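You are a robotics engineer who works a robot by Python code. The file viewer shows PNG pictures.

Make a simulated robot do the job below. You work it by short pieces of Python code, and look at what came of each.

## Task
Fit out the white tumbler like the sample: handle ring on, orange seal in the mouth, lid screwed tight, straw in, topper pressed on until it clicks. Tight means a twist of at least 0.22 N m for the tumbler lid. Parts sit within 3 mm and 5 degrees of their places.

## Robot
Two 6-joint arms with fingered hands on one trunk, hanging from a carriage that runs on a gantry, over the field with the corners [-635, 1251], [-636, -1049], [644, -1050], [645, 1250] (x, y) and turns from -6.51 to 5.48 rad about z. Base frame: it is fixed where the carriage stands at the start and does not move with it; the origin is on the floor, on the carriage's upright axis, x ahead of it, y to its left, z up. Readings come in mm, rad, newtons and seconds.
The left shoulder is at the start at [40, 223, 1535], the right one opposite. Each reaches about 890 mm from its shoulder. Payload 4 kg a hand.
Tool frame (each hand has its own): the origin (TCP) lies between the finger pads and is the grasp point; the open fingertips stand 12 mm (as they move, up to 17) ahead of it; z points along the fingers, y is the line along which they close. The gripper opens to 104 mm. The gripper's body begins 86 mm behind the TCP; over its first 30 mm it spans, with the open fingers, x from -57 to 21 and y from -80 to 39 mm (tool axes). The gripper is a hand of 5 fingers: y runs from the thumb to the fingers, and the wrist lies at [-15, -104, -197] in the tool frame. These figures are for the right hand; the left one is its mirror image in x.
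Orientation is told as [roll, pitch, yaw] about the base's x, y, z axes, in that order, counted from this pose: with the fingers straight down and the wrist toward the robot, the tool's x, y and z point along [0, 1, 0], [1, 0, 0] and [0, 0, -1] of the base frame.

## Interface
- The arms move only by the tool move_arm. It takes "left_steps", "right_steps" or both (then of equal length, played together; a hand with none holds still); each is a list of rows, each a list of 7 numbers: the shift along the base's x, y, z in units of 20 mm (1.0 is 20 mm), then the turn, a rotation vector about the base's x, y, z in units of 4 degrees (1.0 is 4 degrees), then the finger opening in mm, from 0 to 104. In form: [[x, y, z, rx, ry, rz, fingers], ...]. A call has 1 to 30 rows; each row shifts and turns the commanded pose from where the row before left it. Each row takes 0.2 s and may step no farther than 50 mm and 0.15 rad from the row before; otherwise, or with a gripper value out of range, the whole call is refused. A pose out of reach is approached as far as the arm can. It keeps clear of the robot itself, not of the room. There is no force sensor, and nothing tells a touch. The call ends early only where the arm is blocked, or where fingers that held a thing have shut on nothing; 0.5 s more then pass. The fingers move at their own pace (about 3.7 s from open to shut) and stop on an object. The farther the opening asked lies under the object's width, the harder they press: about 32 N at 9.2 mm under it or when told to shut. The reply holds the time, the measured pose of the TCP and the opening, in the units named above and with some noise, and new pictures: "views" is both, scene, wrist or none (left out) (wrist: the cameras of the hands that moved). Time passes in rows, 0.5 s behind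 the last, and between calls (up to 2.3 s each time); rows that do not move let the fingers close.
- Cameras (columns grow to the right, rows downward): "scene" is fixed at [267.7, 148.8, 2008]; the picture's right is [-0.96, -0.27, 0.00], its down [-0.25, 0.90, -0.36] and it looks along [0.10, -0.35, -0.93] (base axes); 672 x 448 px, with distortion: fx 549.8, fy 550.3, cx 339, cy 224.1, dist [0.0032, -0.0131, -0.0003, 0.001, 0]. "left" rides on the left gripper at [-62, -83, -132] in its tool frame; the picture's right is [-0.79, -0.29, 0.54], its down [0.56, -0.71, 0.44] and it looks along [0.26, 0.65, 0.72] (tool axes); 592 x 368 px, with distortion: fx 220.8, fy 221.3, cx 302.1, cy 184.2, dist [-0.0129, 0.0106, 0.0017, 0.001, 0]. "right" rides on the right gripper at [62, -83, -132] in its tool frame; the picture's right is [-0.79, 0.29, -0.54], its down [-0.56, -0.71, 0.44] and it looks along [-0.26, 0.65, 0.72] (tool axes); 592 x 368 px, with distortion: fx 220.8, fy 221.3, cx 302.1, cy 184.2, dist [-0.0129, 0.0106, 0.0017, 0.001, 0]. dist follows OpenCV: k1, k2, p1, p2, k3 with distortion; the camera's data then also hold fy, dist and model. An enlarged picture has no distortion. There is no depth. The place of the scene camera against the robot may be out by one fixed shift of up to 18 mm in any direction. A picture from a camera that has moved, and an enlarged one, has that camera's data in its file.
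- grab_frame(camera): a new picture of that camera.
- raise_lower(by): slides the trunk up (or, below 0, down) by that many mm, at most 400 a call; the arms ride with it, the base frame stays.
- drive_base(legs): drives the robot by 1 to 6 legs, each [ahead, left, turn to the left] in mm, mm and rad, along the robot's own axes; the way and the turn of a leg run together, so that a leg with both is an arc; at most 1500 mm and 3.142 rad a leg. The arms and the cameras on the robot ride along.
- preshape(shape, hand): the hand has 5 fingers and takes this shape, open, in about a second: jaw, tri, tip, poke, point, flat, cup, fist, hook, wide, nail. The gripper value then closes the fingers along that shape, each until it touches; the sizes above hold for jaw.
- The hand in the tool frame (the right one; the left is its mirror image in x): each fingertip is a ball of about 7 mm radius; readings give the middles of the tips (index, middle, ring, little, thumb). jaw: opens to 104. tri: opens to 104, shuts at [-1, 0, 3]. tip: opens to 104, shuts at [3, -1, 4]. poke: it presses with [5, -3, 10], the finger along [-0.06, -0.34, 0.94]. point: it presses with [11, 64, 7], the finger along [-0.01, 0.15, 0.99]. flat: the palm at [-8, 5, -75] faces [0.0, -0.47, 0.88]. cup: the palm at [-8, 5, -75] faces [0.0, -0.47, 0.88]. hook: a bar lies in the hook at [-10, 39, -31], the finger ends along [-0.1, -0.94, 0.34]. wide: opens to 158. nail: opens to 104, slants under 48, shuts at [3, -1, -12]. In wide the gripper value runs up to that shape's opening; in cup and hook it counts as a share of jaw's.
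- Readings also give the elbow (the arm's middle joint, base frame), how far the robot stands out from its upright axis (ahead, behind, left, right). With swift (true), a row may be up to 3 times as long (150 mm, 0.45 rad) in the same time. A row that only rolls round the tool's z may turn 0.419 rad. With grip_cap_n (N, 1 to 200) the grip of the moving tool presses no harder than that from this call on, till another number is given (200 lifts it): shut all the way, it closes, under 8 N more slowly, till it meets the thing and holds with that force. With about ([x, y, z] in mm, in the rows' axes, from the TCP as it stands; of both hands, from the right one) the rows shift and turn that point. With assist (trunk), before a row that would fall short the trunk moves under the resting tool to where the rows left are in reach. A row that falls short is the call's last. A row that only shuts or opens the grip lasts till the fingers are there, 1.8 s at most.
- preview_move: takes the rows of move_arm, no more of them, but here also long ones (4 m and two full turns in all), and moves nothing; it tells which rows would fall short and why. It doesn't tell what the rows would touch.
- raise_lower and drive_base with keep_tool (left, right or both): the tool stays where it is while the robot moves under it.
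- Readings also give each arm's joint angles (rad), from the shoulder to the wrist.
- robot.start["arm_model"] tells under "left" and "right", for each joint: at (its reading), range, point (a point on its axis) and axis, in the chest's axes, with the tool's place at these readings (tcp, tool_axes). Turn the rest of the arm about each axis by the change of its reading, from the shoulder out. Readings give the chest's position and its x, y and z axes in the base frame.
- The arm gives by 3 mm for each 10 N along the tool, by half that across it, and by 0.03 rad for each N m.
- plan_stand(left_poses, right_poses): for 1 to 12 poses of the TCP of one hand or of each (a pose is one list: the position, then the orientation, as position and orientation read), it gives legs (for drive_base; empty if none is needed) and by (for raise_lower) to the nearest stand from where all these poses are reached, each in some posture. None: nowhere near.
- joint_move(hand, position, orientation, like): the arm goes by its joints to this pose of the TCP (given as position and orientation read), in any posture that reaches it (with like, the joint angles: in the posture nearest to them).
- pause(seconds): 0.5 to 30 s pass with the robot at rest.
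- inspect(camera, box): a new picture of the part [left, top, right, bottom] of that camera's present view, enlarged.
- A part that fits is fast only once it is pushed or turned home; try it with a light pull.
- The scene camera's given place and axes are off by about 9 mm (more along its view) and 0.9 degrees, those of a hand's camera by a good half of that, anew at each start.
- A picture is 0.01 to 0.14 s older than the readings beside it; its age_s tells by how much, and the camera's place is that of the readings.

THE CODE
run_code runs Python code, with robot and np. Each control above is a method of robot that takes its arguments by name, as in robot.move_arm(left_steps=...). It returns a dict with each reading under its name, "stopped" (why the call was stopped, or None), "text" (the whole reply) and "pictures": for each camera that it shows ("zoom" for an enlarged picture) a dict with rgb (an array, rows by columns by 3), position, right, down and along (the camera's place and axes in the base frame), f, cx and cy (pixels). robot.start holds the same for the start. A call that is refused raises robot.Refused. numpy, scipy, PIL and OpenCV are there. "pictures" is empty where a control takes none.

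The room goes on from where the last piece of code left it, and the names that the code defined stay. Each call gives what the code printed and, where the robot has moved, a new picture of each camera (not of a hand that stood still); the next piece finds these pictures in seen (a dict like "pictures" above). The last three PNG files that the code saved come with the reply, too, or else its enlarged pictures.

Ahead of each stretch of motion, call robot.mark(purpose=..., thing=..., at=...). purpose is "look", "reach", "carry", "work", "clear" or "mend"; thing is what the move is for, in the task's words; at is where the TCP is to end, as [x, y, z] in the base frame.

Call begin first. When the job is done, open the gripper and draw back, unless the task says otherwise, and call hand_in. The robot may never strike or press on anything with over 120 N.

Request:
begin()

```text
The code runs in /workdir/runs/start0.
t: 0.0
left_position: [592.7, 424.4, 1126.1]
left_orientation: [-0.001, 0.0, 0.001]
left_opening: 103.5
left_shape: jaw
left_fingertips: [[-10.5, 57.9, 3.2], [9.8, 58.8, 3.9], [30.7, 59.2, 0.1], [54.7, 55.2, -17.6], [-0.4, -59.1, 2.4]]
left_joint angles: [0.389, 0.4, 0.0, 1.501, 0.408, -1.25, -0.028]
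left_elbow: [188.7, 357.9, 1253.4]
right_position: [486.8, -407.7, 1268.4]
right_orientation: [0.0, 0.0, 0.0]
right_opening: 103.6
right_shape: jaw
right_fingertips: [[11.2, 58.5, 2.9], [-10.0, 59.0, 4.2], [-31.3, 58.7, -0.7], [-55.3, 55.2, -18.0], [1.1, -59.1, 1.7]]
right_joint angles: [0.168, 0.799, 0.0, 2.161, 0.689, -1.532, 0.41]
right_elbow: [107.2, -471.3, 1306.1]
trunk travel left (down, up): [-708.0, 92.0]
robot x, y, heading: [2.0, 1.5, 0.002]
stands out: [668.0, 94.0, 487.0, 549.0]
chest position: [0.7, 0.1, 1535.1]
chest axes: [[1.0, 0.0, 0.0], [0.0, 1.0, 0.0], [0.0, 0.0, 1.0]]
at 0 s; pictures: scene, right, left
```

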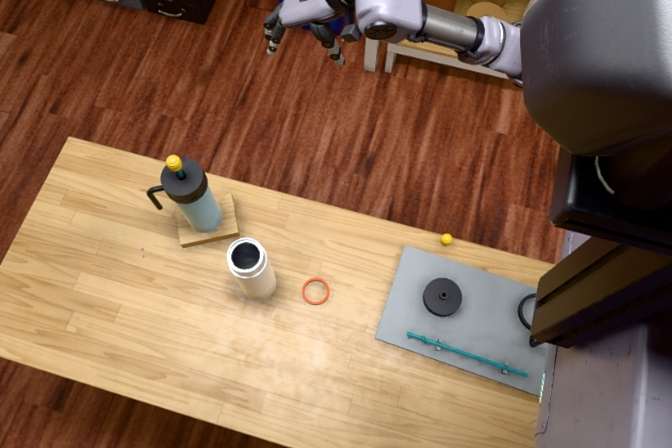

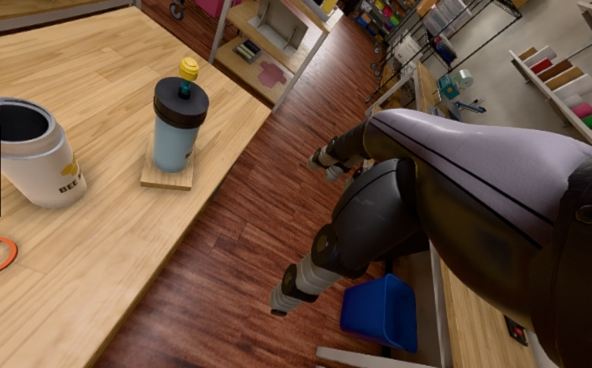

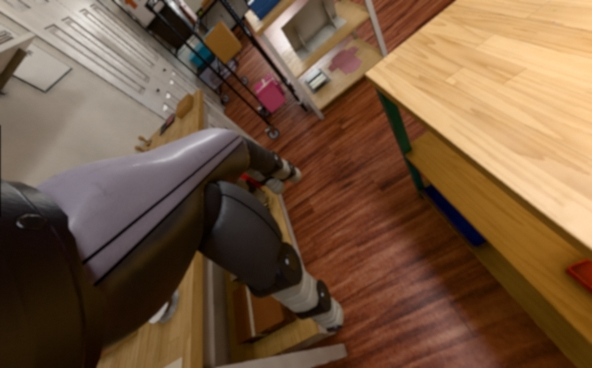

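```python
import json
s=robot.start
for k,v in s.items():
    if k not in('pictures','text'): print(k, v)
for k,p in s['pictures'].items():
    print(k,{a:(b if a!='rgb' else b.shape) for a,b in p.items()})
r1=robot.inspect(camera='scene',box=[130,140,298,252])
r2=robot.inspect(camera='scene',box=[210,225,345,315])
r3=robot.inspect(camera='scene',box=[370,225,600,400])
print({a:(b if a!='rgb' else b.shape) for a,b in r1['pictures']['zoom'].items()})
```

```text
stopped None
t 0.0
left_position [592.7, 424.4, 1126.1]
left_orientation [-0.001, 0.0, 0.001]
left_opening 103.5
left_shape jaw
left_fingertips [[-10.5, 57.9, 3.2], [9.8, 58.8, 3.9], [30.7, 59.2, 0.1], [54.7, 55.2, -17.6], [-0.4, -59.1, 2.4]]
left_joint angles [0.389, 0.4, 0.0, 1.501, 0.408, -1.25, -0.028]
left_elbow [188.7, 357.9, 1253.4]
right_position [486.8, -407.7, 1268.4]
right_orientation [0.0, 0.0, 0.0]
right_opening 103.6
right_shape jaw
right_fingertips [[11.2, 58.5, 2.9], [-10.0, 59.0, 4.2], [-31.3, 58.7, -0.7], [-55.3, 55.2, -18.0], [1.1, -59.1, 1.7]]
right_joint angles [0.168, 0.799, 0.0, 2.161, 0.689, -1.532, 0.41]
right_elbow [107.2, -471.3, 1306.1]
trunk travel left (down, up) [-708.0, 92.0]
robot x, y, heading [2.0, 1.5, 0.002]
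stands out [668.0, 94.0, 487.0, 549.0]
chest position [0.7, 0.1, 1535.1]
chest axes [[1.0, 0.0, 0.0], [0.0, 1.0, 0.0], [0.0, 0.0, 1.0]]
arm_model {'left': {'at': [0.38886, 0.40003, 0.0, 1.50168, 0.40753, -1.25, -0.02775], 'range': [[-1.15192, 2.96706], [-0.40143, 2.56563], [0.0, 0.0], [0.03491, 2.51327], [-2.86234, 2.86234], [-2.00713, 2.00713], [-3.00197, 3.00197]], 'point': [[40.0, 152.4, 0.0], [40.0, 223.0, 0.0], [76.1, 263.2, -88.0], [188.2, 357.0, -281.8], [290.4, 371.4, -276.8], [488.0, 439.6, -210.7], [521.1, 439.6, -254.6]], 'axis': [[0.0, -1.0, 0.0], [0.9253, 0.0, 0.3792], [0.0, 0.0, 0.0], [0.1477, -0.9211, -0.3603], [-0.9473, -0.0269, -0.3194], [0.0228, -0.9996, 0.0166], [-0.6021, -0.0005, 0.7985]], 'slides': [False, False, False, False, False, False, False], 'tcp': [592.5, 424.7, -407.9], 'tool_axes': [[-0.0006, 1.0, 0.0002], [1.0, 0.0006, 0.0003], [0.0003, 0.0002, -1.0]]}, 'right': {'at': [0.1672, 0.79884, 0.0, 2.16089, 0.68958, -1.53257, 0.40945], 'range': [[-1.15192, 2.96706], [-0.40143, 2.56563], [0.0, 0.0], [0.03491, 2.51327], [-2.86234, 2.86234], [-2.00713, 2.00713], [-3.00197, 3.00197]], 'point': [[40.0, -152.3, 0.0], [40.0, -223.0, 0.0], [52.0, -297.0, -71.0], [109.8, -469.6, -231.6], [203.9, -448.2, -194.6], [382.3, -421.8, -70.2], [415.5, -421.8, -114.1]], 'axis': [[0.0, -1.0, 0.0], [-0.9861, 0.0, -0.1664], [0.0, 0.0, 0.0], [-0.1192, -0.6975, 0.7066], [0.7547, 0.3987, 0.521], [0.3185, -0.9169, 0.2404], [0.602, -0.0003, -0.7985]], 'slides': [False, False, False, False, False, False, False], 'tcp': [486.8, -406.9, -267.4], 'tool_axes': [[-0.0007, 1.0, -0.0009], [1.0, 0.0007, 0.0002], [0.0002, -0.0009, -1.0]]}}
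scene {'position': array([ 267.7,  148.8, 2008. ]), 'right': array([-0.9633, -0.2686,  0.    ]), 'down': array([-0.2505,  0.8982, -0.3612]), 'along': array([ 0.097 , -0.3479, -0.9325]), 'f': 549.8, 'cx': 339.0, 'cy': 224.1, 'fy': 550.3, 'dist': array([ 0.0032, -0.0131, -0.0003,  0.001 ,  0.    ]), 'model': 'radial', 'age_s': 0.079, 'rgb': (448, 672, 3)}
right {'position': array([ 404.3, -345.9, 1400.6]), 'right': array([ 0.2886, -0.7882,  0.5435]), 'down': array([-0.7051, -0.559 , -0.4362]), 'along': array([ 0.6477, -0.2574, -0.7171]), 'f': 220.8, 'cx': 302.1, 'cy': 184.2, 'fy': 221.3, 'dist': array([-0.0129,  0.0106,  0.0017,  0.001 ,  0.    ]), 'model': 'radial', 'age_s': 0.049, 'rgb': (368, 592, 3)}
left {'position': array([ 510.5,  363.8, 1259.1]), 'right': array([-0.2879, -0.788 , -0.5441]), 'down': array([-0.7058,  0.5586, -0.4356]), 'along': array([ 0.6472,  0.2586, -0.7171]), 'f': 220.8, 'cx': 302.1, 'cy': 184.2, 'fy': 221.3, 'dist': array([-0.0129,  0.0106,  0.0017,  0.001 ,  0.    ]), 'model': 'radial', 'age_s': 0.04, 'rgb': (368, 592, 3)}
{'position': array([ 267.7,  148.8, 2008. ]), 'right': array([-0.9633, -0.2686,  0.    ]), 'down': array([-0.2505,  0.8982, -0.3612]), 'along': array([ 0.097 , -0.3479, -0.9325]), 'f': 2196.6, 'cx': 835.8, 'cy': 335.9, 'age_s': 0.079, 'rgb': (448, 672, 3)}
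at 0 s; pictures: 002_zoom.png, 003_zoom.png, 004_zoom.png
```

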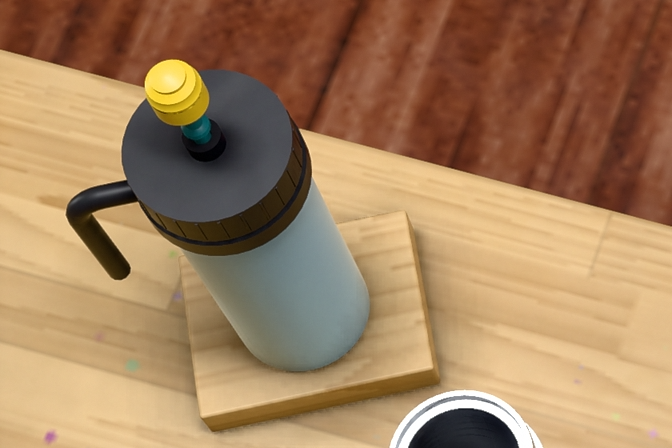

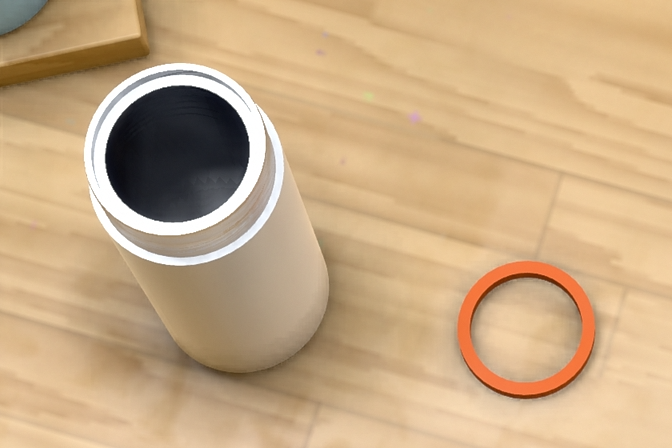

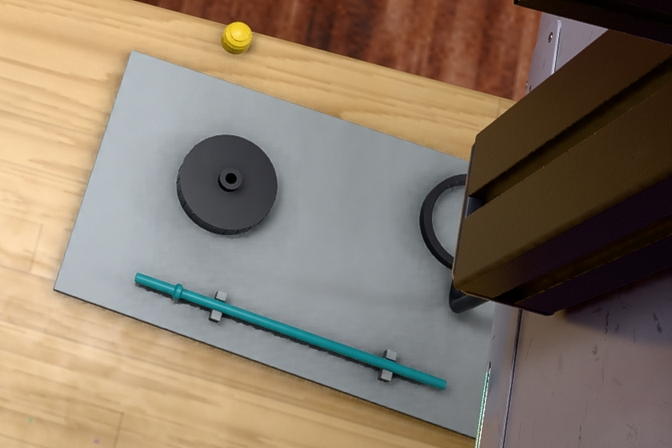

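```python
import cv2
from PIL import Image
from scipy.spatial.transform import Rotation as Rot
from scipy.optimize import least_squares
np.set_printoptions(precision=3,suppress=True,linewidth=160)
def camR(p): 
    M=np.array([p['right'],p['down'],p['along']],float)
    u,_,vt=np.linalg.svd(M); return u@vt
def Kmat(p): return np.array([[p['f'],0,p['cx']],[0,p.get('fy',p['f']),p['cy']],[0,0,1.]])
def dco(p): return np.array(p.get('dist',np.zeros(5)),float)
def ray(p,u,v):
    n=cv2.undistortPoints(np.array([[[u,v]]],float),Kmat(p),dco(p))[0,0]
    d=camR(p).T@np.array([n[0],n[1],1.]); return d/np.linalg.norm(d)
def proj(p,X):
    X=np.atleast_2d(np.array(X,float)); Y=(X-p['position'])@camR(p).T
    return cv2.projectPoints(Y,np.zeros(3),np.zeros(3),Kmat(p),dco(p))[0][:,0]
def onz(p,u,v,z):
    d=ray(p,u,v); o=np.array(p['position'],float); return o+d*(z-o[2])/d[2]
def tri(obs):
    A=np.zeros((3,3));b=np.zeros(3)
    for p,u,v in obs:
        d=ray(p,u,v);M=np.eye(3)-np.outer(d,d);A+=M;b+=M@p['position']
    X=np.linalg.solve(A,b)
    return X,[float(np.linalg.norm(np.cross(X-p['position'],ray(p,u,v)))) for p,u,v in obs]
def zoom(cam,box): return robot.inspect(camera=cam,box=[int(b) for b in box])['pictures']['zoom']
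S0=s['pictures']['scene'];R0=s['pictures']['right'];L0=s['pictures']['left']
zs_sample=r1['pictures']['zoom'];zs_tumb=r2['pictures']['zoom'];zs_mat=r3['pictures']['zoom']
print('topper',tri([(S0,174,162),(R0,189,66)]))
print('table corner',tri([(S0,69,137),(R0,272,110)]))
print('board',tri([(S0,180.5,244.5),(R0,152,125)]),tri([(S0,231.5,193),(R0,191,186)]),tri([(S0,239,232.5),(R0,140,181)]))
zr_sample=zoom('right',[70,50,302,194])
zr_tumb=zoom('right',[0,90,200,214])
zr_seal=zoom('right',[0,220,100,282])
```

```text
topper (array([ 666.838, -205.054, 1164.349]), [7.33048500985276, 7.330485009852731])
table corner (array([1046.32 , -310.916,  902.678]), [8.61068952522272, 8.610689525222877])
board (array([ 702.922, -130.109,  921.811]), [15.279976294657315, 15.279976294657143]) (array([ 641.234, -275.165,  903.015]), [10.559211972407654, 10.559211972407548]) (array([ 596.911, -192.959,  893.391]), [9.982706778842864, 9.982706778842685])
at 0 s; pictures: 005_zoom.png, 006_zoom.png, 007_zoom.png
```

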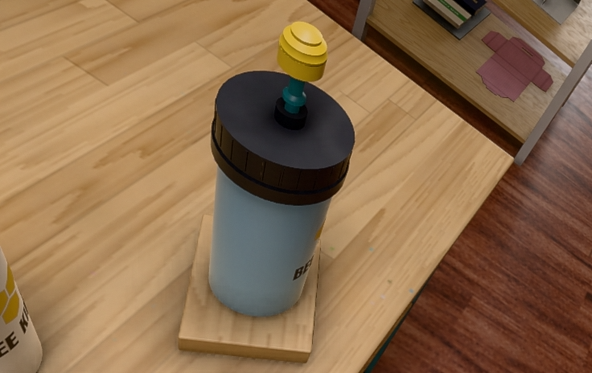

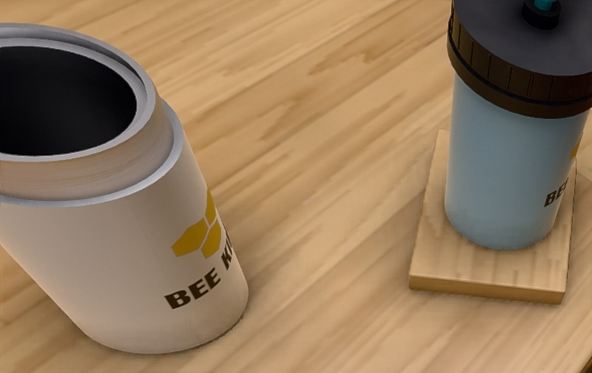

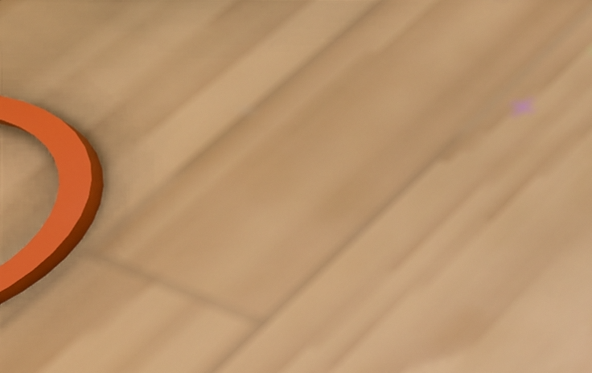

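```python
for n,uv in dict(seal=(316,291),topper=(447,240),lid=(442,297),strawA=(408,334),strawB=(527,375),ring=(540,310),tumb=(257,280),samp=(204,213),c1=(69,137),e1=(555,264),e2=(0,357),e3=(290,447),e4=(0,265)).items():
    print(n,onz(S0,*uv,900))
print(onz(L0,365,73,900))
z_ring=zoom('scene',[480,280,592,355])
z_lid=zoom('scene',[400,268,490,328])
z_top=zoom('scene',[417,220,477,260])
```

```text
seal [ 388.971 -109.315  900.   ]
topper [ 150.997 -291.489  900.   ]
lid [ 136.036 -166.817  900.   ]
strawA [186.296 -74.267 900.   ]
strawB [-55.224 -59.006 900.   ]
ring [ -61.487 -193.913  900.   ]
tumb [513.82  -98.773 900.   ]
samp [ 673.33  -210.503  900.   ]
c1 [1040.405 -304.422  900.   ]
e1 [ -77.968 -299.863  900.   ]
e2 [954.428 187.727 900.   ]
e3 [351.45  189.925 900.   ]
e4 [1045.856   16.156  900.   ]
[1017.675  226.868  900.   ]
at 0 s; pictures: 008_zoom.png, 009_zoom.png, 010_zoom.png
```

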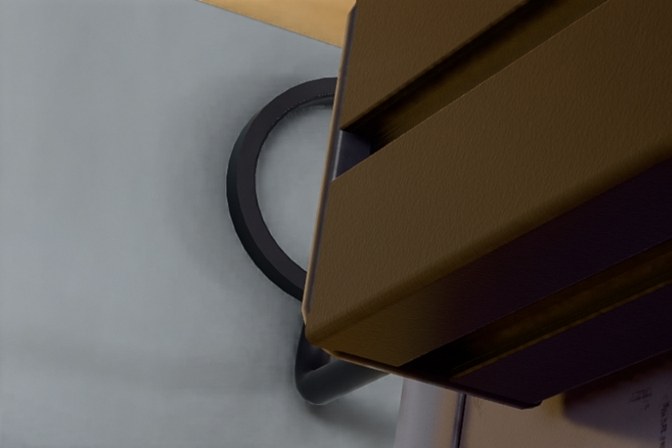

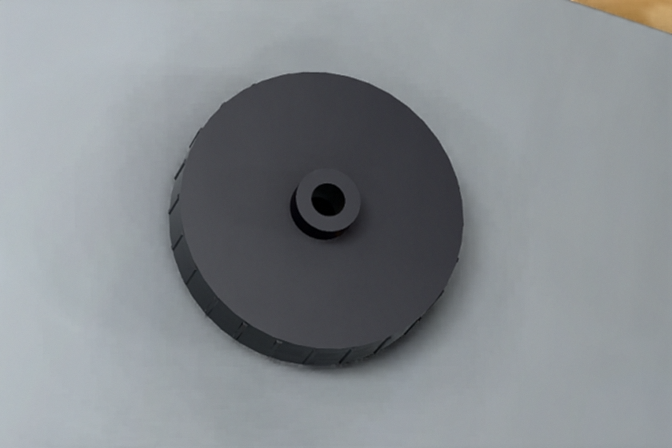

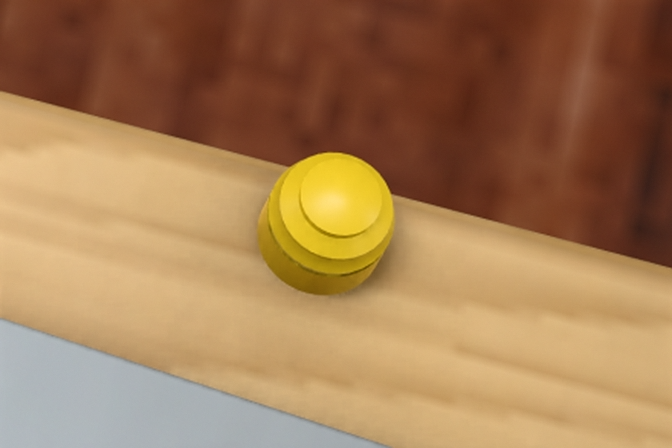

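```python
z_straw=zoom('scene',[400,310,535,400])
z_stop=zoom('right',[135,52,235,114])
z_mouth=zoom('scene',[205,232,295,292])
```

```text
at 0 s; pictures: 011_zoom.png, 012_zoom.png, 013_zoom.png
```

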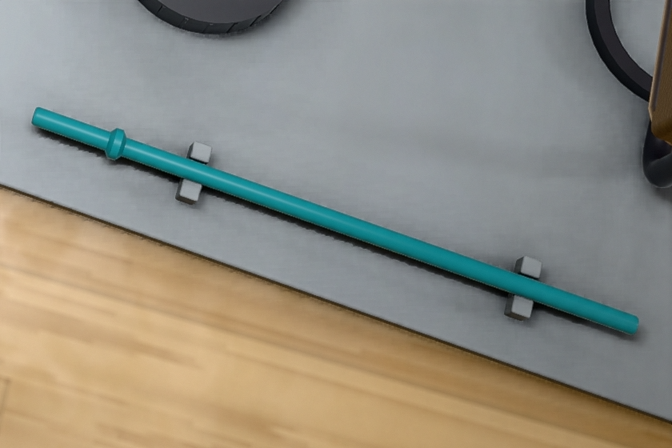

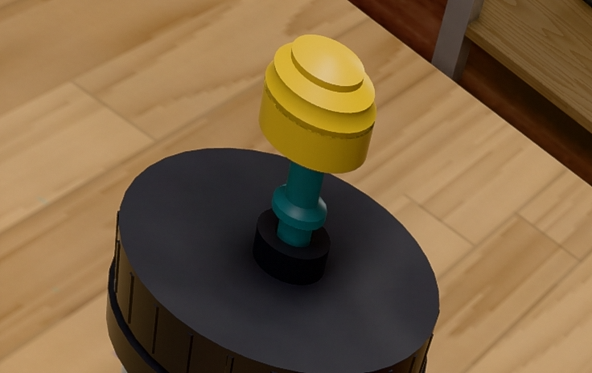

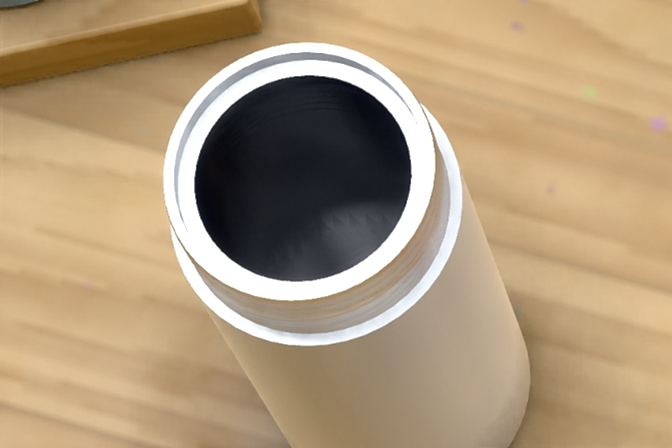

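```python
import time,pickle,os
SZ={'scene':(672,448),'left':(592,368),'right':(592,368)}
BASEK={'scene':(549.8,339.0,224.1),'left':(220.8,302.1,184.2),'right':(220.8,302.1,184.2)}
t0=time.time()
for i in range(3):
    r=robot.inspect(camera='right',box=[0,0,148,92]); p=r['pictures']['zoom']
    print({a:(b if a!='rgb' else b.shape) for a,b in p.items()}, [k for k in r])
print(time.time()-t0)
print(r['text'])
r=robot.grab_frame(camera='right'); print(r['text'],[k for k in r]); print({a:(b if a!='rgb' else b.shape) for a,b in r['pictures']['right'].items()})
print([m for m in dir(robot) if not m.startswith('_')])
```

```text
{'position': array([ 404.3, -345.9, 1400.6]), 'right': array([ 0.289, -0.788,  0.543]), 'down': array([-0.705, -0.559, -0.436]), 'along': array([ 0.648, -0.257, -0.717]), 'f': 881.6, 'cx': 1195.2, 'cy': 738.9, 'age_s': 0.049, 'rgb': (373, 592, 3)} ['stopped', 'text', '3.99 times; it has an f, cx and cy of its own', 'pictures']
{'position': array([ 404.3, -345.9, 1400.6]), 'right': array([ 0.289, -0.788,  0.543]), 'down': array([-0.705, -0.559, -0.436]), 'along': array([ 0.648, -0.257, -0.717]), 'f': 881.6, 'cx': 1195.2, 'cy': 738.9, 'age_s': 0.049, 'rgb': (373, 592, 3)} ['stopped', 'text', '3.99 times; it has an f, cx and cy of its own', 'pictures']
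{'position': array([ 404.3, -345.9, 1400.6]), 'right': array([ 0.289, -0.788,  0.543]), 'down': array([-0.705, -0.559, -0.436]), 'along': array([ 0.648, -0.257, -0.717]), 'f': 881.6, 'cx': 1195.2, 'cy': 738.9, 'age_s': 0.049, 'rgb': (373, 592, 3)} ['stopped', 'text', '3.99 times; it has an f, cx and cy of its own', 'pictures']
1.1001648902893066
3.99 times; it has an f, cx and cy of its own
taken ['stopped', 'text', 'taken', 'pictures']
{'position': array([ 404.3, -345.9, 1400.6]), 'right': array([ 0.289, -0.788,  0.543]), 'down': array([-0.705, -0.559, -0.436]), 'along': array([ 0.648, -0.257, -0.717]), 'f': 220.8, 'cx': 302.1, 'cy': 184.2, 'fy': 221.3, 'dist': array([-0.013,  0.011,  0.002,  0.001,  0.   ]), 'model': 'radial', 'age_s': 0.049, 'rgb': (368, 592, 3)}
['Refused', 'start']
at 0 s; pictures: 014_zoom.png, 015_zoom.png, 016_zoom.png
```

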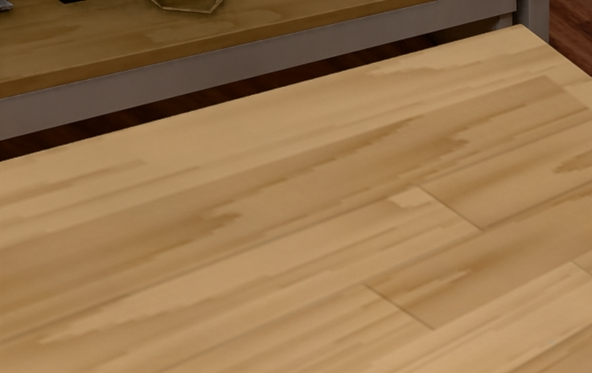

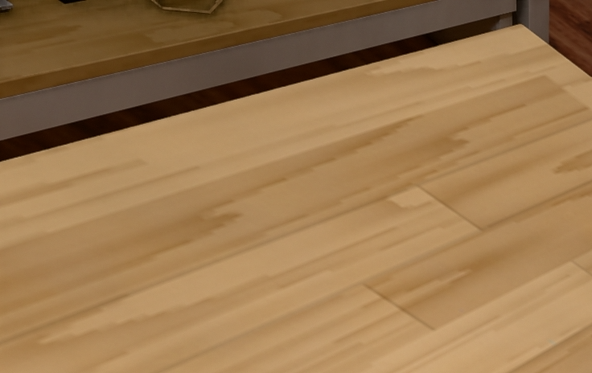

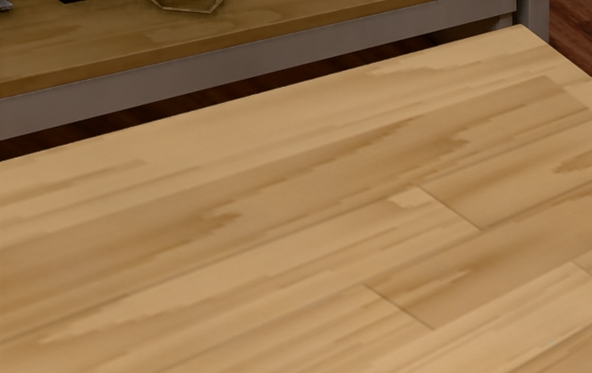

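```python
def mosaic(cam,box=None,k=4):
    W,H=SZ[cam]; f0,cx0,cy0=BASEK[cam]
    if box is None: box=[0,0,W,H]
    l,t,r_,b=[int(round(v)) for v in box]; l=max(l,0);t=max(t,0);r_=min(r_,W);b=min(b,H)
    tw,th=int(W/k),int(H/k)
    nx=max(1,int(np.ceil((r_-l-4)/(tw-4)))); ny=max(1,int(np.ceil((b-t-4)/(th-4))))
    xs=np.linspace(l,r_-tw,nx) if nx>1 else [np.clip((l+r_-tw)/2,0,W-tw)]
    ys=np.linspace(t,b-th,ny) if ny>1 else [np.clip((t+b-th)/2,0,H-th)]
    F=f0*k; CX=(cx0-l+.5)*k-.5; CY=(cy0-t+.5)*k-.5
    ow,oh=int((r_-l)*k),int((b-t)*k)
    acc=np.zeros((oh,ow,3),np.float32); wt=np.zeros((oh,ow),np.float32)
    for y in ys:
        for x in xs:
            x=int(round(x));y=int(round(y))
            p=zoom(cam,[x,y,x+tw,y+th]); a=F/p['f']
            M=np.array([[a,0,CX-a*p['cx']],[0,a,CY-a*p['cy']]])
            h,w=p['rgb'].shape[:2]
            m=np.minimum(np.minimum.outer(np.minimum(np.arange(h),np.arange(h)[::-1]),np.minimum(np.arange(w),np.arange(w)[::-1]))+.01,8).astype(np.float32)
            mw=cv2.warpAffine(m,M,(ow,oh))
            acc+=cv2.warpAffine(np.asarray(p['rgb'],np.float32),M,(ow,oh),flags=cv2.INTER_CUBIC,borderMode=cv2.BORDER_REPLICATE)*mw[...,None]; wt+=mw
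    img=np.clip(acc/np.maximum(wt,1e-6)[...,None],0,255).astype(np.uint8)
    return dict(rgb=img,f=F,cx=CX,cy=CY,cam=cam,**{q:np.array(p[q],float) for q in('position','right','down','along')})
_n=[0]
def show(img,name=None,maxw=1400):
    if isinstance(img,dict): img=img['rgb']
    img=np.asarray(img)
    if img.shape[1]>maxw: img=cv2.resize(img,None,fx=maxw/img.shape[1],fy=maxw/img.shape[1],interpolation=cv2.INTER_AREA)
    _n[0]+=1; Image.fromarray(img).save(f'v{_n[0]:03d}_{name or "img"}.png')
M={}
t0=time.time()
M['S0']=mosaic('scene',None,4); M['R0']=mosaic('right',None,4); M['L0']=mosaic('left',None,4)
print(time.time()-t0)
RD={'0':{k:v for k,v in s.items() if k!='pictures'}}
for k in M: show(M[k],k)
```

```text
56.04943013191223
at 0 s; pictures: v001_S0.png, v002_R0.png, v003_L0.png
```

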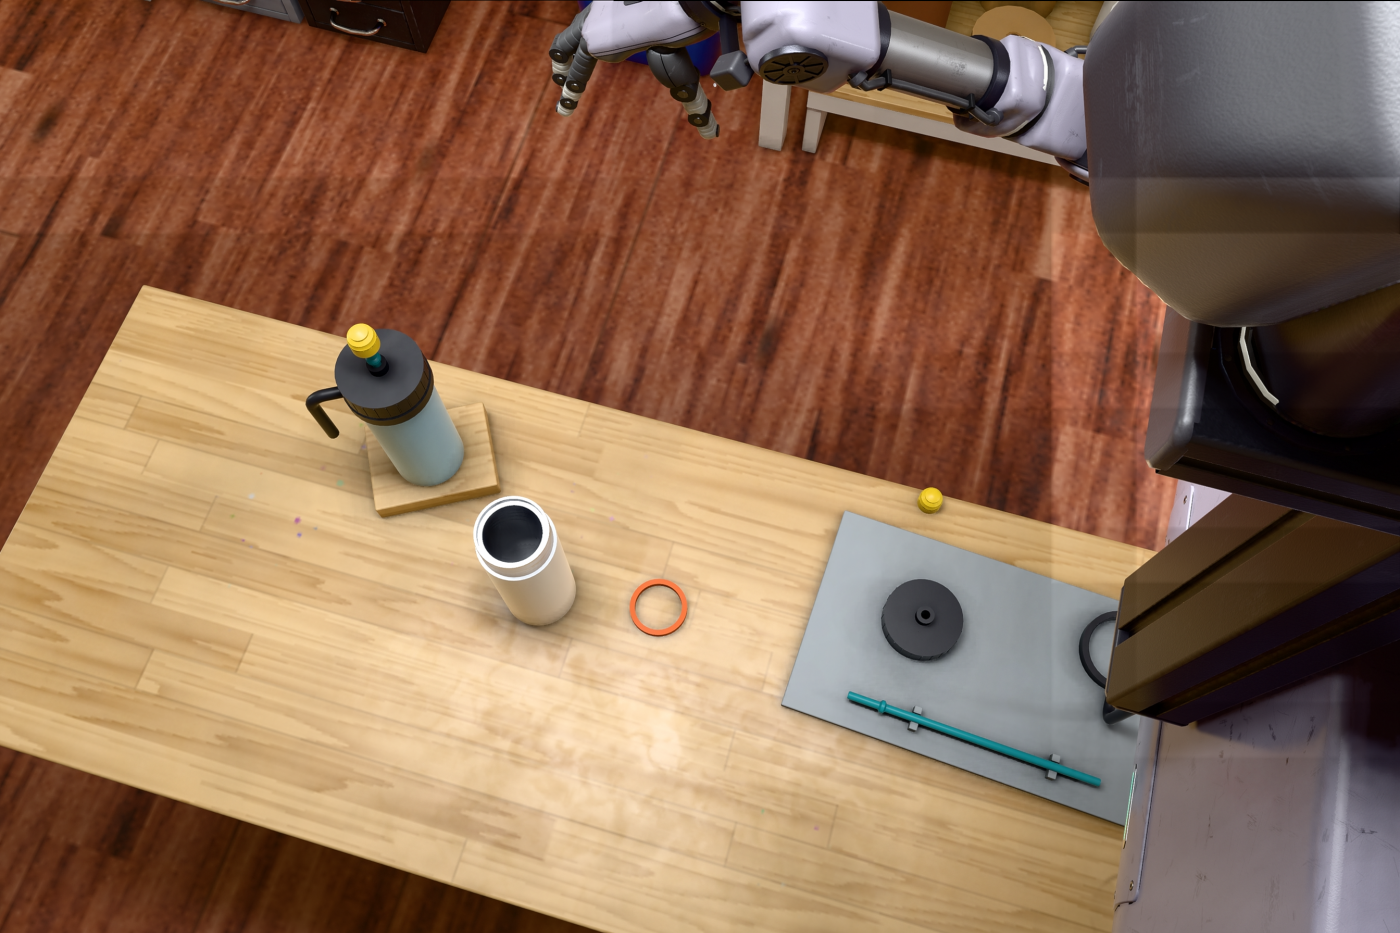

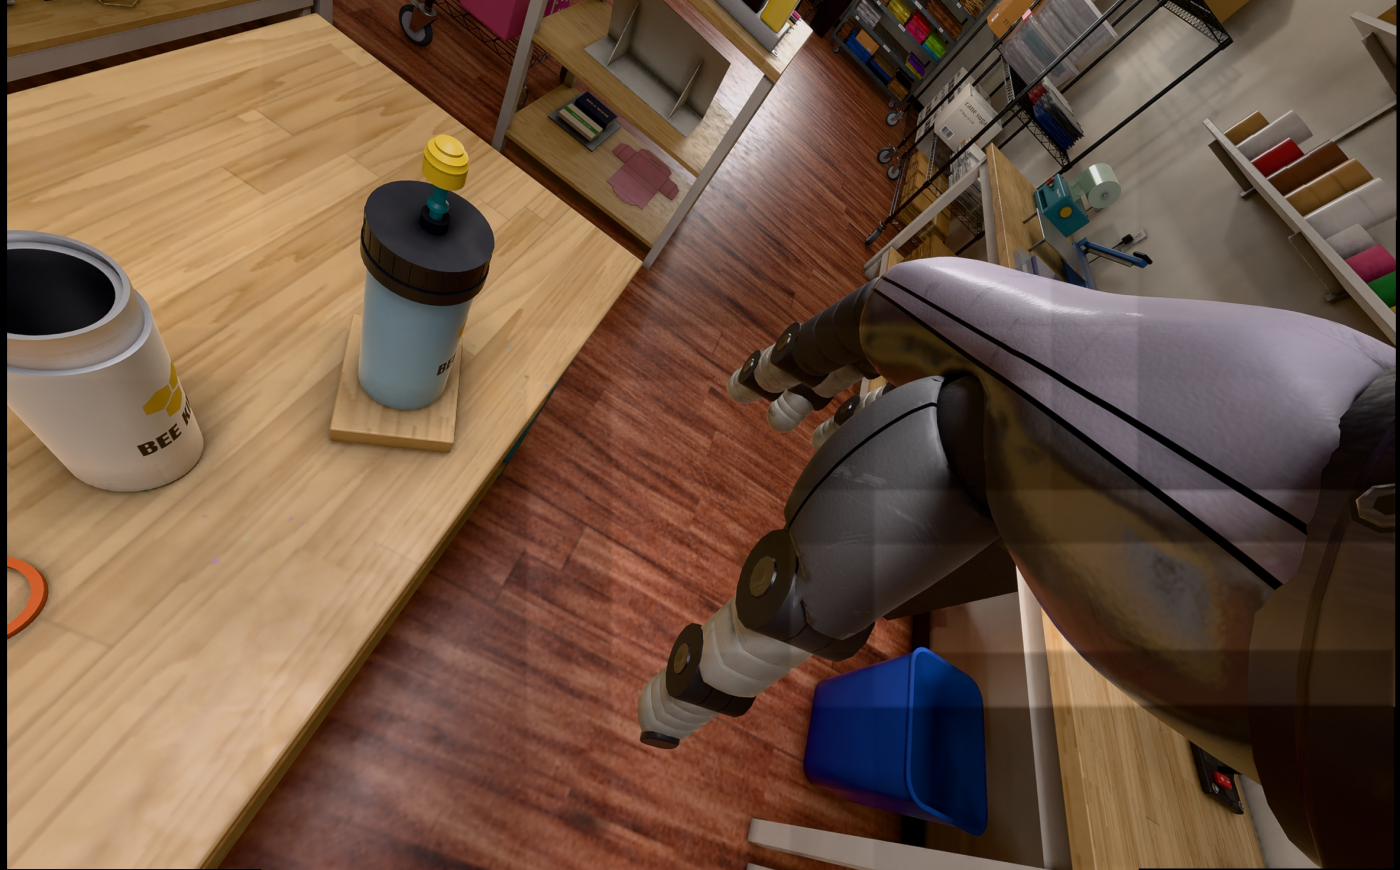

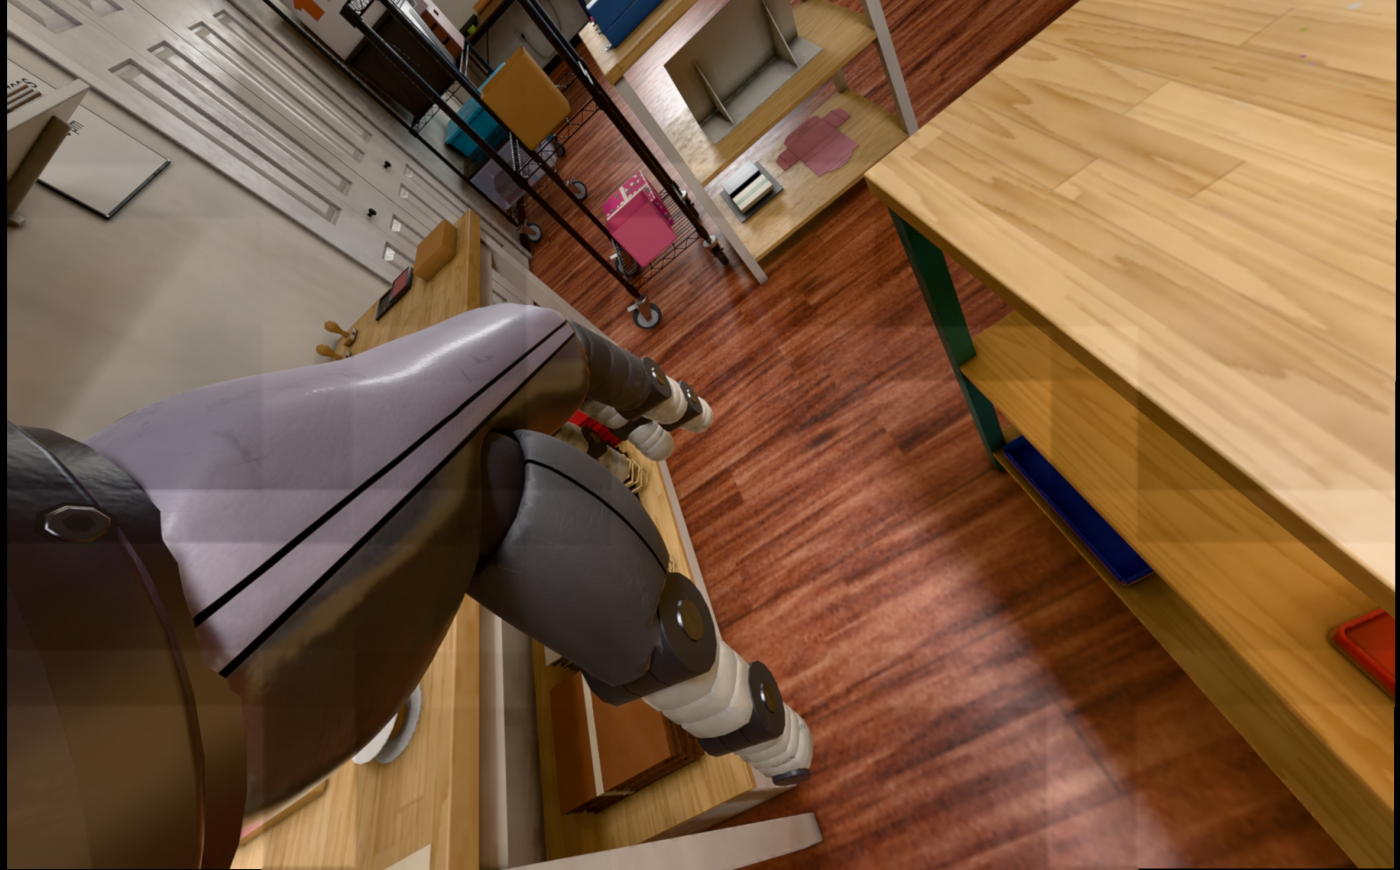

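```python
CAL={'scene':np.zeros(6),'left':np.zeros(6),'right':np.zeros(6)}
ZT=900.
def adj(p,d):
    R=camR(p); q=dict(p); q['position']=np.array(p['position'],float)+R.T@d[3:]
    R2=Rot.from_rotvec(d[:3]).as_matrix()@R; q['right'],q['down'],q['along']=R2; return q
def C(p,cam=None):
    return adj(p,CAL[cam or p['cam']]+p.get('dv',0))
def pj(p,X):
    Y=(np.atleast_2d(X)-p['position'])@np.array([p['right'],p['down'],p['along']]).T
    return Y[:,:2]/Y[:,2:]*p['f']+[p['cx'],p['cy']]
def rays(p,uv):
    uv=np.atleast_2d(uv); d=np.c_[(uv-[p['cx'],p['cy']])/p['f'],np.ones(len(uv))]@np.array([p['right'],p['down'],p['along']])
    return d/np.linalg.norm(d,axis=1)[:,None]
def bp(p,uv,z):
    d=rays(p,uv); return p['position']+d*((z-p['position'][2])/d[:,2])[:,None]
def ortho(p,x0,x1,y0,y1,z,res=.5):
    xs=np.arange(x0,x1,res); ys=np.arange(y1,y0,-res)
    X,Y=np.meshgrid(xs,ys); P=np.c_[X.ravel(),Y.ravel(),np.full(X.size,z)]
    uv=pj(p,P); uv[((P-p['position'])@p['along'])<1]=-100
    uv=np.clip(uv,-100,20000).astype(np.float32).reshape(*X.shape,2)
    return cv2.remap(p['rgb'],uv[...,0],uv[...,1],cv2.INTER_LINEAR)
o=[ortho(C(M[k]),-100,1100,-350,260,ZT,1) for k in('S0','R0','L0')]
show(np.vstack(o))
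```

```text
at 0 s; pictures: v004_img.png
```

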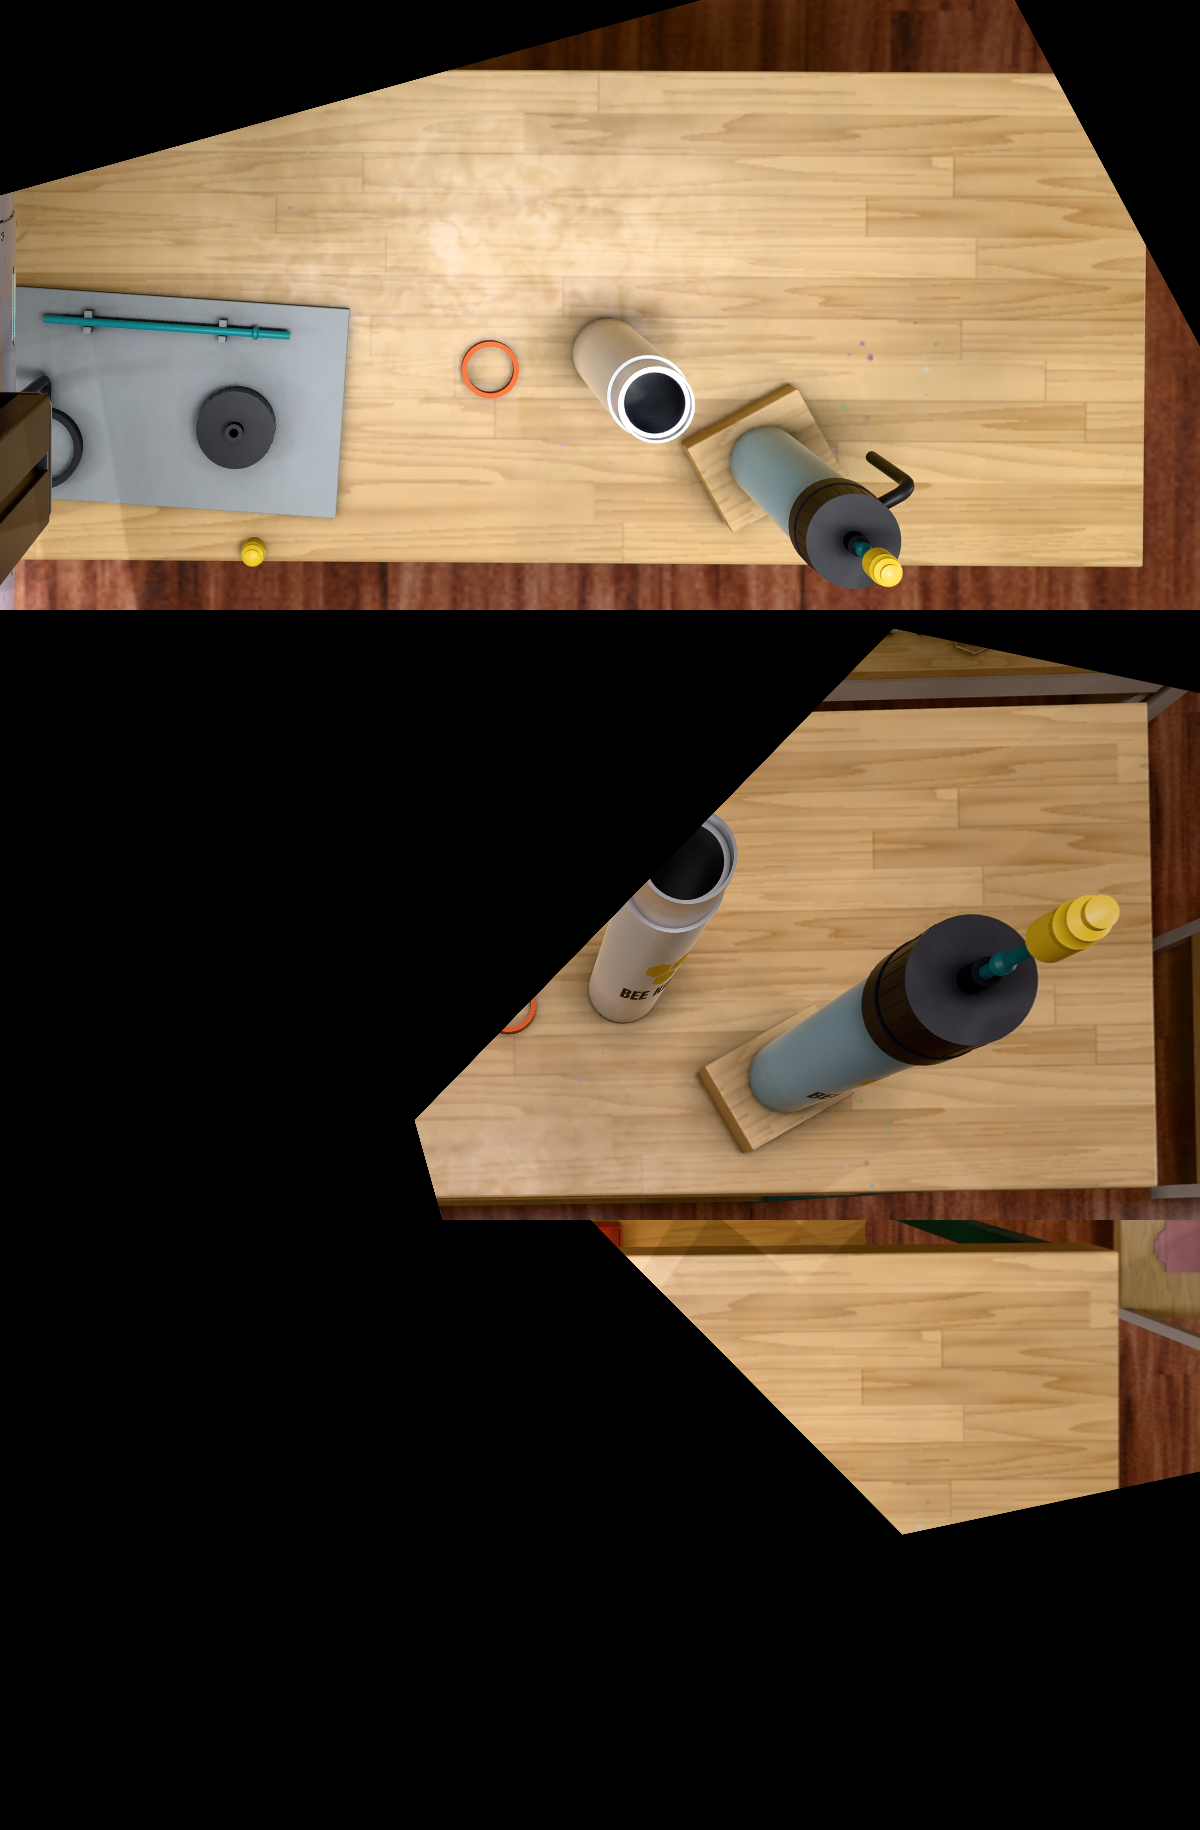

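```python
def hp(img,s1=1.2,s2=8):
    g=np.log(img.astype(np.float32)[...,1:].mean(2)+8)
    return cv2.GaussianBlur(g,(0,0),s1)-cv2.GaussianBlur(g,(0,0),s2)
def woodmask(img):
    h=cv2.cvtColor(img,cv2.COLOR_RGB2HSV)
    return ((h[...,0]>=11)&(h[...,0]<=25)&(h[...,1]>45)&(h[...,1]<185)&(h[...,2]>70)).astype(np.uint8)
def match(ka,kb,search=30,ext=(-350,1060,-320,215),z=None,res=.7,hw=24,step=28,thr=.7,maskf=woodmask):
    z=ZT if z is None else z
    pa,pb=C(M[ka]),C(M[kb]); A=ortho(pa,*ext,z,res);B=ortho(pb,*ext,z,res)
    ma,mb=maskf(A),maskf(B); a,b=hp(A),hp(B); S=int(search/res); out=[]
    ma=cv2.erode(ma,np.ones((9,9),np.uint8)); mb=cv2.erode(mb,np.ones((9,9),np.uint8))
    for i in range(hw,A.shape[0]-hw,step):
        for j in range(hw,A.shape[1]-hw,step):
            if ma[i-hw:i+hw+1,j-hw:j+hw+1].mean()<.99 or not mb[i,j]: continue
            T=a[i-hw:i+hw+1,j-hw:j+hw+1]
            i0,j0=max(0,i-hw-S),max(0,j-hw-S); Wn=b[i0:i+hw+S+1,j0:j+hw+S+1]
            c=cv2.matchTemplate(Wn,T,cv2.TM_CCOEFF_NORMED); _,mx,_,(u,v)=cv2.minMaxLoc(c)
            if mx<thr or u in(0,c.shape[1]-1) or v in(0,c.shape[0]-1): continue
            if mb[i0+v:i0+v+2*hw+1,j0+u:j0+u+2*hw+1].mean()<.99: continue
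            Hs=np.array([[c[v,u+1]+c[v,u-1]-2*mx,(c[v+1,u+1]+c[v-1,u-1]-c[v+1,u-1]-c[v-1,u+1])/4],[0,c[v+1,u]+c[v-1,u]-2*mx]]);Hs[1,0]=Hs[0,1]
            if np.linalg.eigvalsh(-Hs)[0]<.006: continue
            d=-np.linalg.solve(Hs,[(c[v,u+1]-c[v,u-1])/2,(c[v+1,u]-c[v-1,u])/2])
            Pa=[ext[0]+j*res,ext[3]-i*res,z]; Pb=[ext[0]+(j0+u+d[0]+hw)*res,ext[3]-(i0+v+d[1]+hw)*res,z]
            out.append((Pa,Pb))
    if len(out)<6: print(ka,kb,'few',len(out)); return None
    out=np.array(out); Hm,inl=cv2.findHomography(out[:,0,:2],out[:,1,:2],cv2.RANSAC,1.0); inl=inl[:,0]>0
    print(ka,kb,len(out),inl.sum(),'mean shift',(out[inl,1]-out[inl,0]).mean(0))
    out=out[inl]; return pj(pa,out[:,0]),pj(pb,out[:,1])
ZT=876.
MT={}
for a,b in[('S0','R0'),('S0','L0'),('R0','L0')]: MT[a,b]=match(a,b,35)
def BA(verbose=True):
    global ZT
    views=sorted({k for ab,m in MT.items() if m is not None for k in ab[:2] if M[k]['cam']!='scene'})
    def unpack(x):
        cal={'scene':x[0:6]*sc,'left':x[6:12]*sh,'right':x[12:18]*sh}; dv={k:x[19+6*i:25+6*i]*sv for i,k in enumerate(views)}
        return cal,dv,875+x[18]*50
    sc=np.array([.012]*3+[12,12,16]); sh=np.array([.007]*3+[4,4,5]); sv=np.array([.001]*3+[.4]*3)
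    def res(x,rep=False):
        cal,dv,zt=unpack(x); cams={}; r=[x]
        for ab,m in MT.items():
            if m is None: continue
            for k in ab[:2]:
                if k not in cams: cams[k]=adj(M[k],cal[M[k]['cam']]+dv.get(k,0))
            z=zt if len(ab)==2 else ab[2]
            e=(bp(cams[ab[0]],m[0],z)-bp(cams[ab[1]],m[1],z))[:,:2]
            if rep: print(ab,len(e),'rms',np.sqrt((e**2).mean(0)))
            r.append(e.ravel()/(.4 if len(ab)==2 else 1.5)*min(1,np.sqrt(40/len(e))))
        for fn in EXTRA: r.append(fn(cal,dv,zt))
        return np.concatenate(r)
    sol=least_squares(res,np.zeros(19+6*len(views)),loss='soft_l1',f_scale=2.)
    cal,dv,ZT=unpack(sol.x); CAL.update(cal)
    for k in views: M[k]['dv']=dv[k]
    sd=np.sqrt(np.diag(np.linalg.inv(sol.jac.T@sol.jac)))
    if verbose:
        res(sol.x,True)
        for i,(k,s_) in enumerate([('scene',sc),('left',sh),('right',sh)]): print(k,np.r_[CAL[k][:3]*1000,CAL[k][3:]],'sd',sd[6*i:6*i+6]*s_*[1000,1000,1000,1,1,1])
        for k in views: print(k,dv[k]*[1000,1000,1000,1,1,1])
    print('ZT',ZT,sd[18]*50)
EXTRA=[]
BA()
```

```text
S0 R0 84 78 mean shift [17.187 -4.023  0.   ]
S0 L0 27 24 mean shift [-0.086 32.46   0.   ]
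R0 L0 22 22 mean shift [-18.455  32.39    0.   ]
('S0', 'R0') 78 rms [0.274 0.125]
('S0', 'L0') 24 rms [1.184 0.155]
('R0', 'L0') 22 rms [0.456 0.138]
scene [ -3.288   1.46   15.01   -9.553   2.647 -14.332] sd [1.789 3.618 4.244 4.678 3.823 6.506]
left [-1.613 -0.219  2.97   0.962 -2.421 -5.719] sd [2.912 3.186 3.563 3.539 3.563 4.587]
right [11.579  7.931 -4.111 -3.817  0.362  2.88 ] sd [2.813 2.71  3.475 4.087 3.409 4.022]
L0 [-0.033 -0.004  0.059  0.01  -0.023 -0.032]
R0 [ 0.183  0.141 -0.081 -0.034  0.004  0.018]
ZT 855.2228102289673 5.809904180469347
at 0 s; pictures: none, as the robot has not moved
```

```python
def floormask(img):
    h=cv2.cvtColor(cv2.GaussianBlur(img,(0,0),3),cv2.COLOR_RGB2HSV)
    return ((h[...,0]<=11)&(h[...,1]>90)&(h[...,2]>30)).astype(np.uint8)
for a,b in[('S0','R0'),('S0','L0'),('R0','L0')]: MT[a,b]=match(a,b,6)
MT['S0','R0',0.]=match('S0','R0',30,ext=(0,1800,-1500,-500),z=0.,res=1.5,maskf=floormask,thr=.6)
BA()
for a,b in[('S0','R0'),('S0','L0'),('R0','L0')]: MT[a,b]=match(a,b,6)
MT['S0','R0',0.]=match('S0','R0',10,ext=(0,1800,-1500,-500),z=0.,res=1.5,maskf=floormask,thr=.6)
BA()
```

```text
S0 R0 106 103 mean shift [-0.018  0.023  0.   ]
S0 L0 65 63 mean shift [-0.061 -0.     0.   ]
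R0 L0 41 41 mean shift [ 0.04  -0.065  0.   ]
S0 R0 286 278 mean shift [-0.107 -2.417  0.   ]
('S0', 'R0') 103 rms [0.204 0.078]
('S0', 'L0') 63 rms [0.071 0.039]
('R0', 'L0') 41 rms [0.092 0.023]
('S0', 'R0', 0.0) 278 rms [0.104 0.202]
scene [ -4.721   0.292  15.824 -10.256   3.719 -14.944] sd [0.66  1.787 4.196 3.479 3.185 4.805]
left [-2.587 -2.22   3.99   1.233 -2.29  -5.747] sd [2.678 2.334 3.364 3.208 3.134 3.399]
right [11.986  8.68  -3.088 -2.913 -0.289  1.517] sd [2.668 2.258 3.362 3.516 2.937 3.561]
L0 [-0.052 -0.045  0.078  0.012 -0.022 -0.032]
R0 [ 0.187  0.151 -0.062 -0.027 -0.003  0.01 ]
ZT 857.2449832876702 2.23232333645308
S0 R0 105 103 mean shift [0.007 0.006 0.   ]
S0 L0 65 63 mean shift [ 0.005 -0.001  0.   ]
R0 L0 40 40 mean shift [0.033 0.001 0.   ]
S0 R0 285 280 mean shift [ 0.01 -0.01  0.  ]
('S0', 'R0') 103 rms [0.205 0.073]
('S0', 'L0') 63 rms [0.08  0.041]
('R0', 'L0') 40 rms [0.081 0.027]
('S0', 'R0', 0.0) 280 rms [0.116 0.204]
scene [ -4.649   0.348  15.797 -10.189   3.602 -14.977] sd [0.658 1.789 4.201 3.47  3.176 4.797]
left [-2.706 -2.448  4.243  1.228 -2.237 -5.614] sd [2.681 2.333 3.368 3.208 3.128 3.388]
right [11.947  8.713 -3.143 -2.865 -0.283  1.496] sd [2.672 2.26  3.366 3.506 2.936 3.556]
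L0 [-0.054 -0.049  0.083  0.012 -0.022 -0.031]
R0 [ 0.186  0.151 -0.063 -0.027 -0.003  0.009]
ZT 857.3406139755756 2.2276652144732574
at 0 s; pictures: none, as the robot has not moved
```

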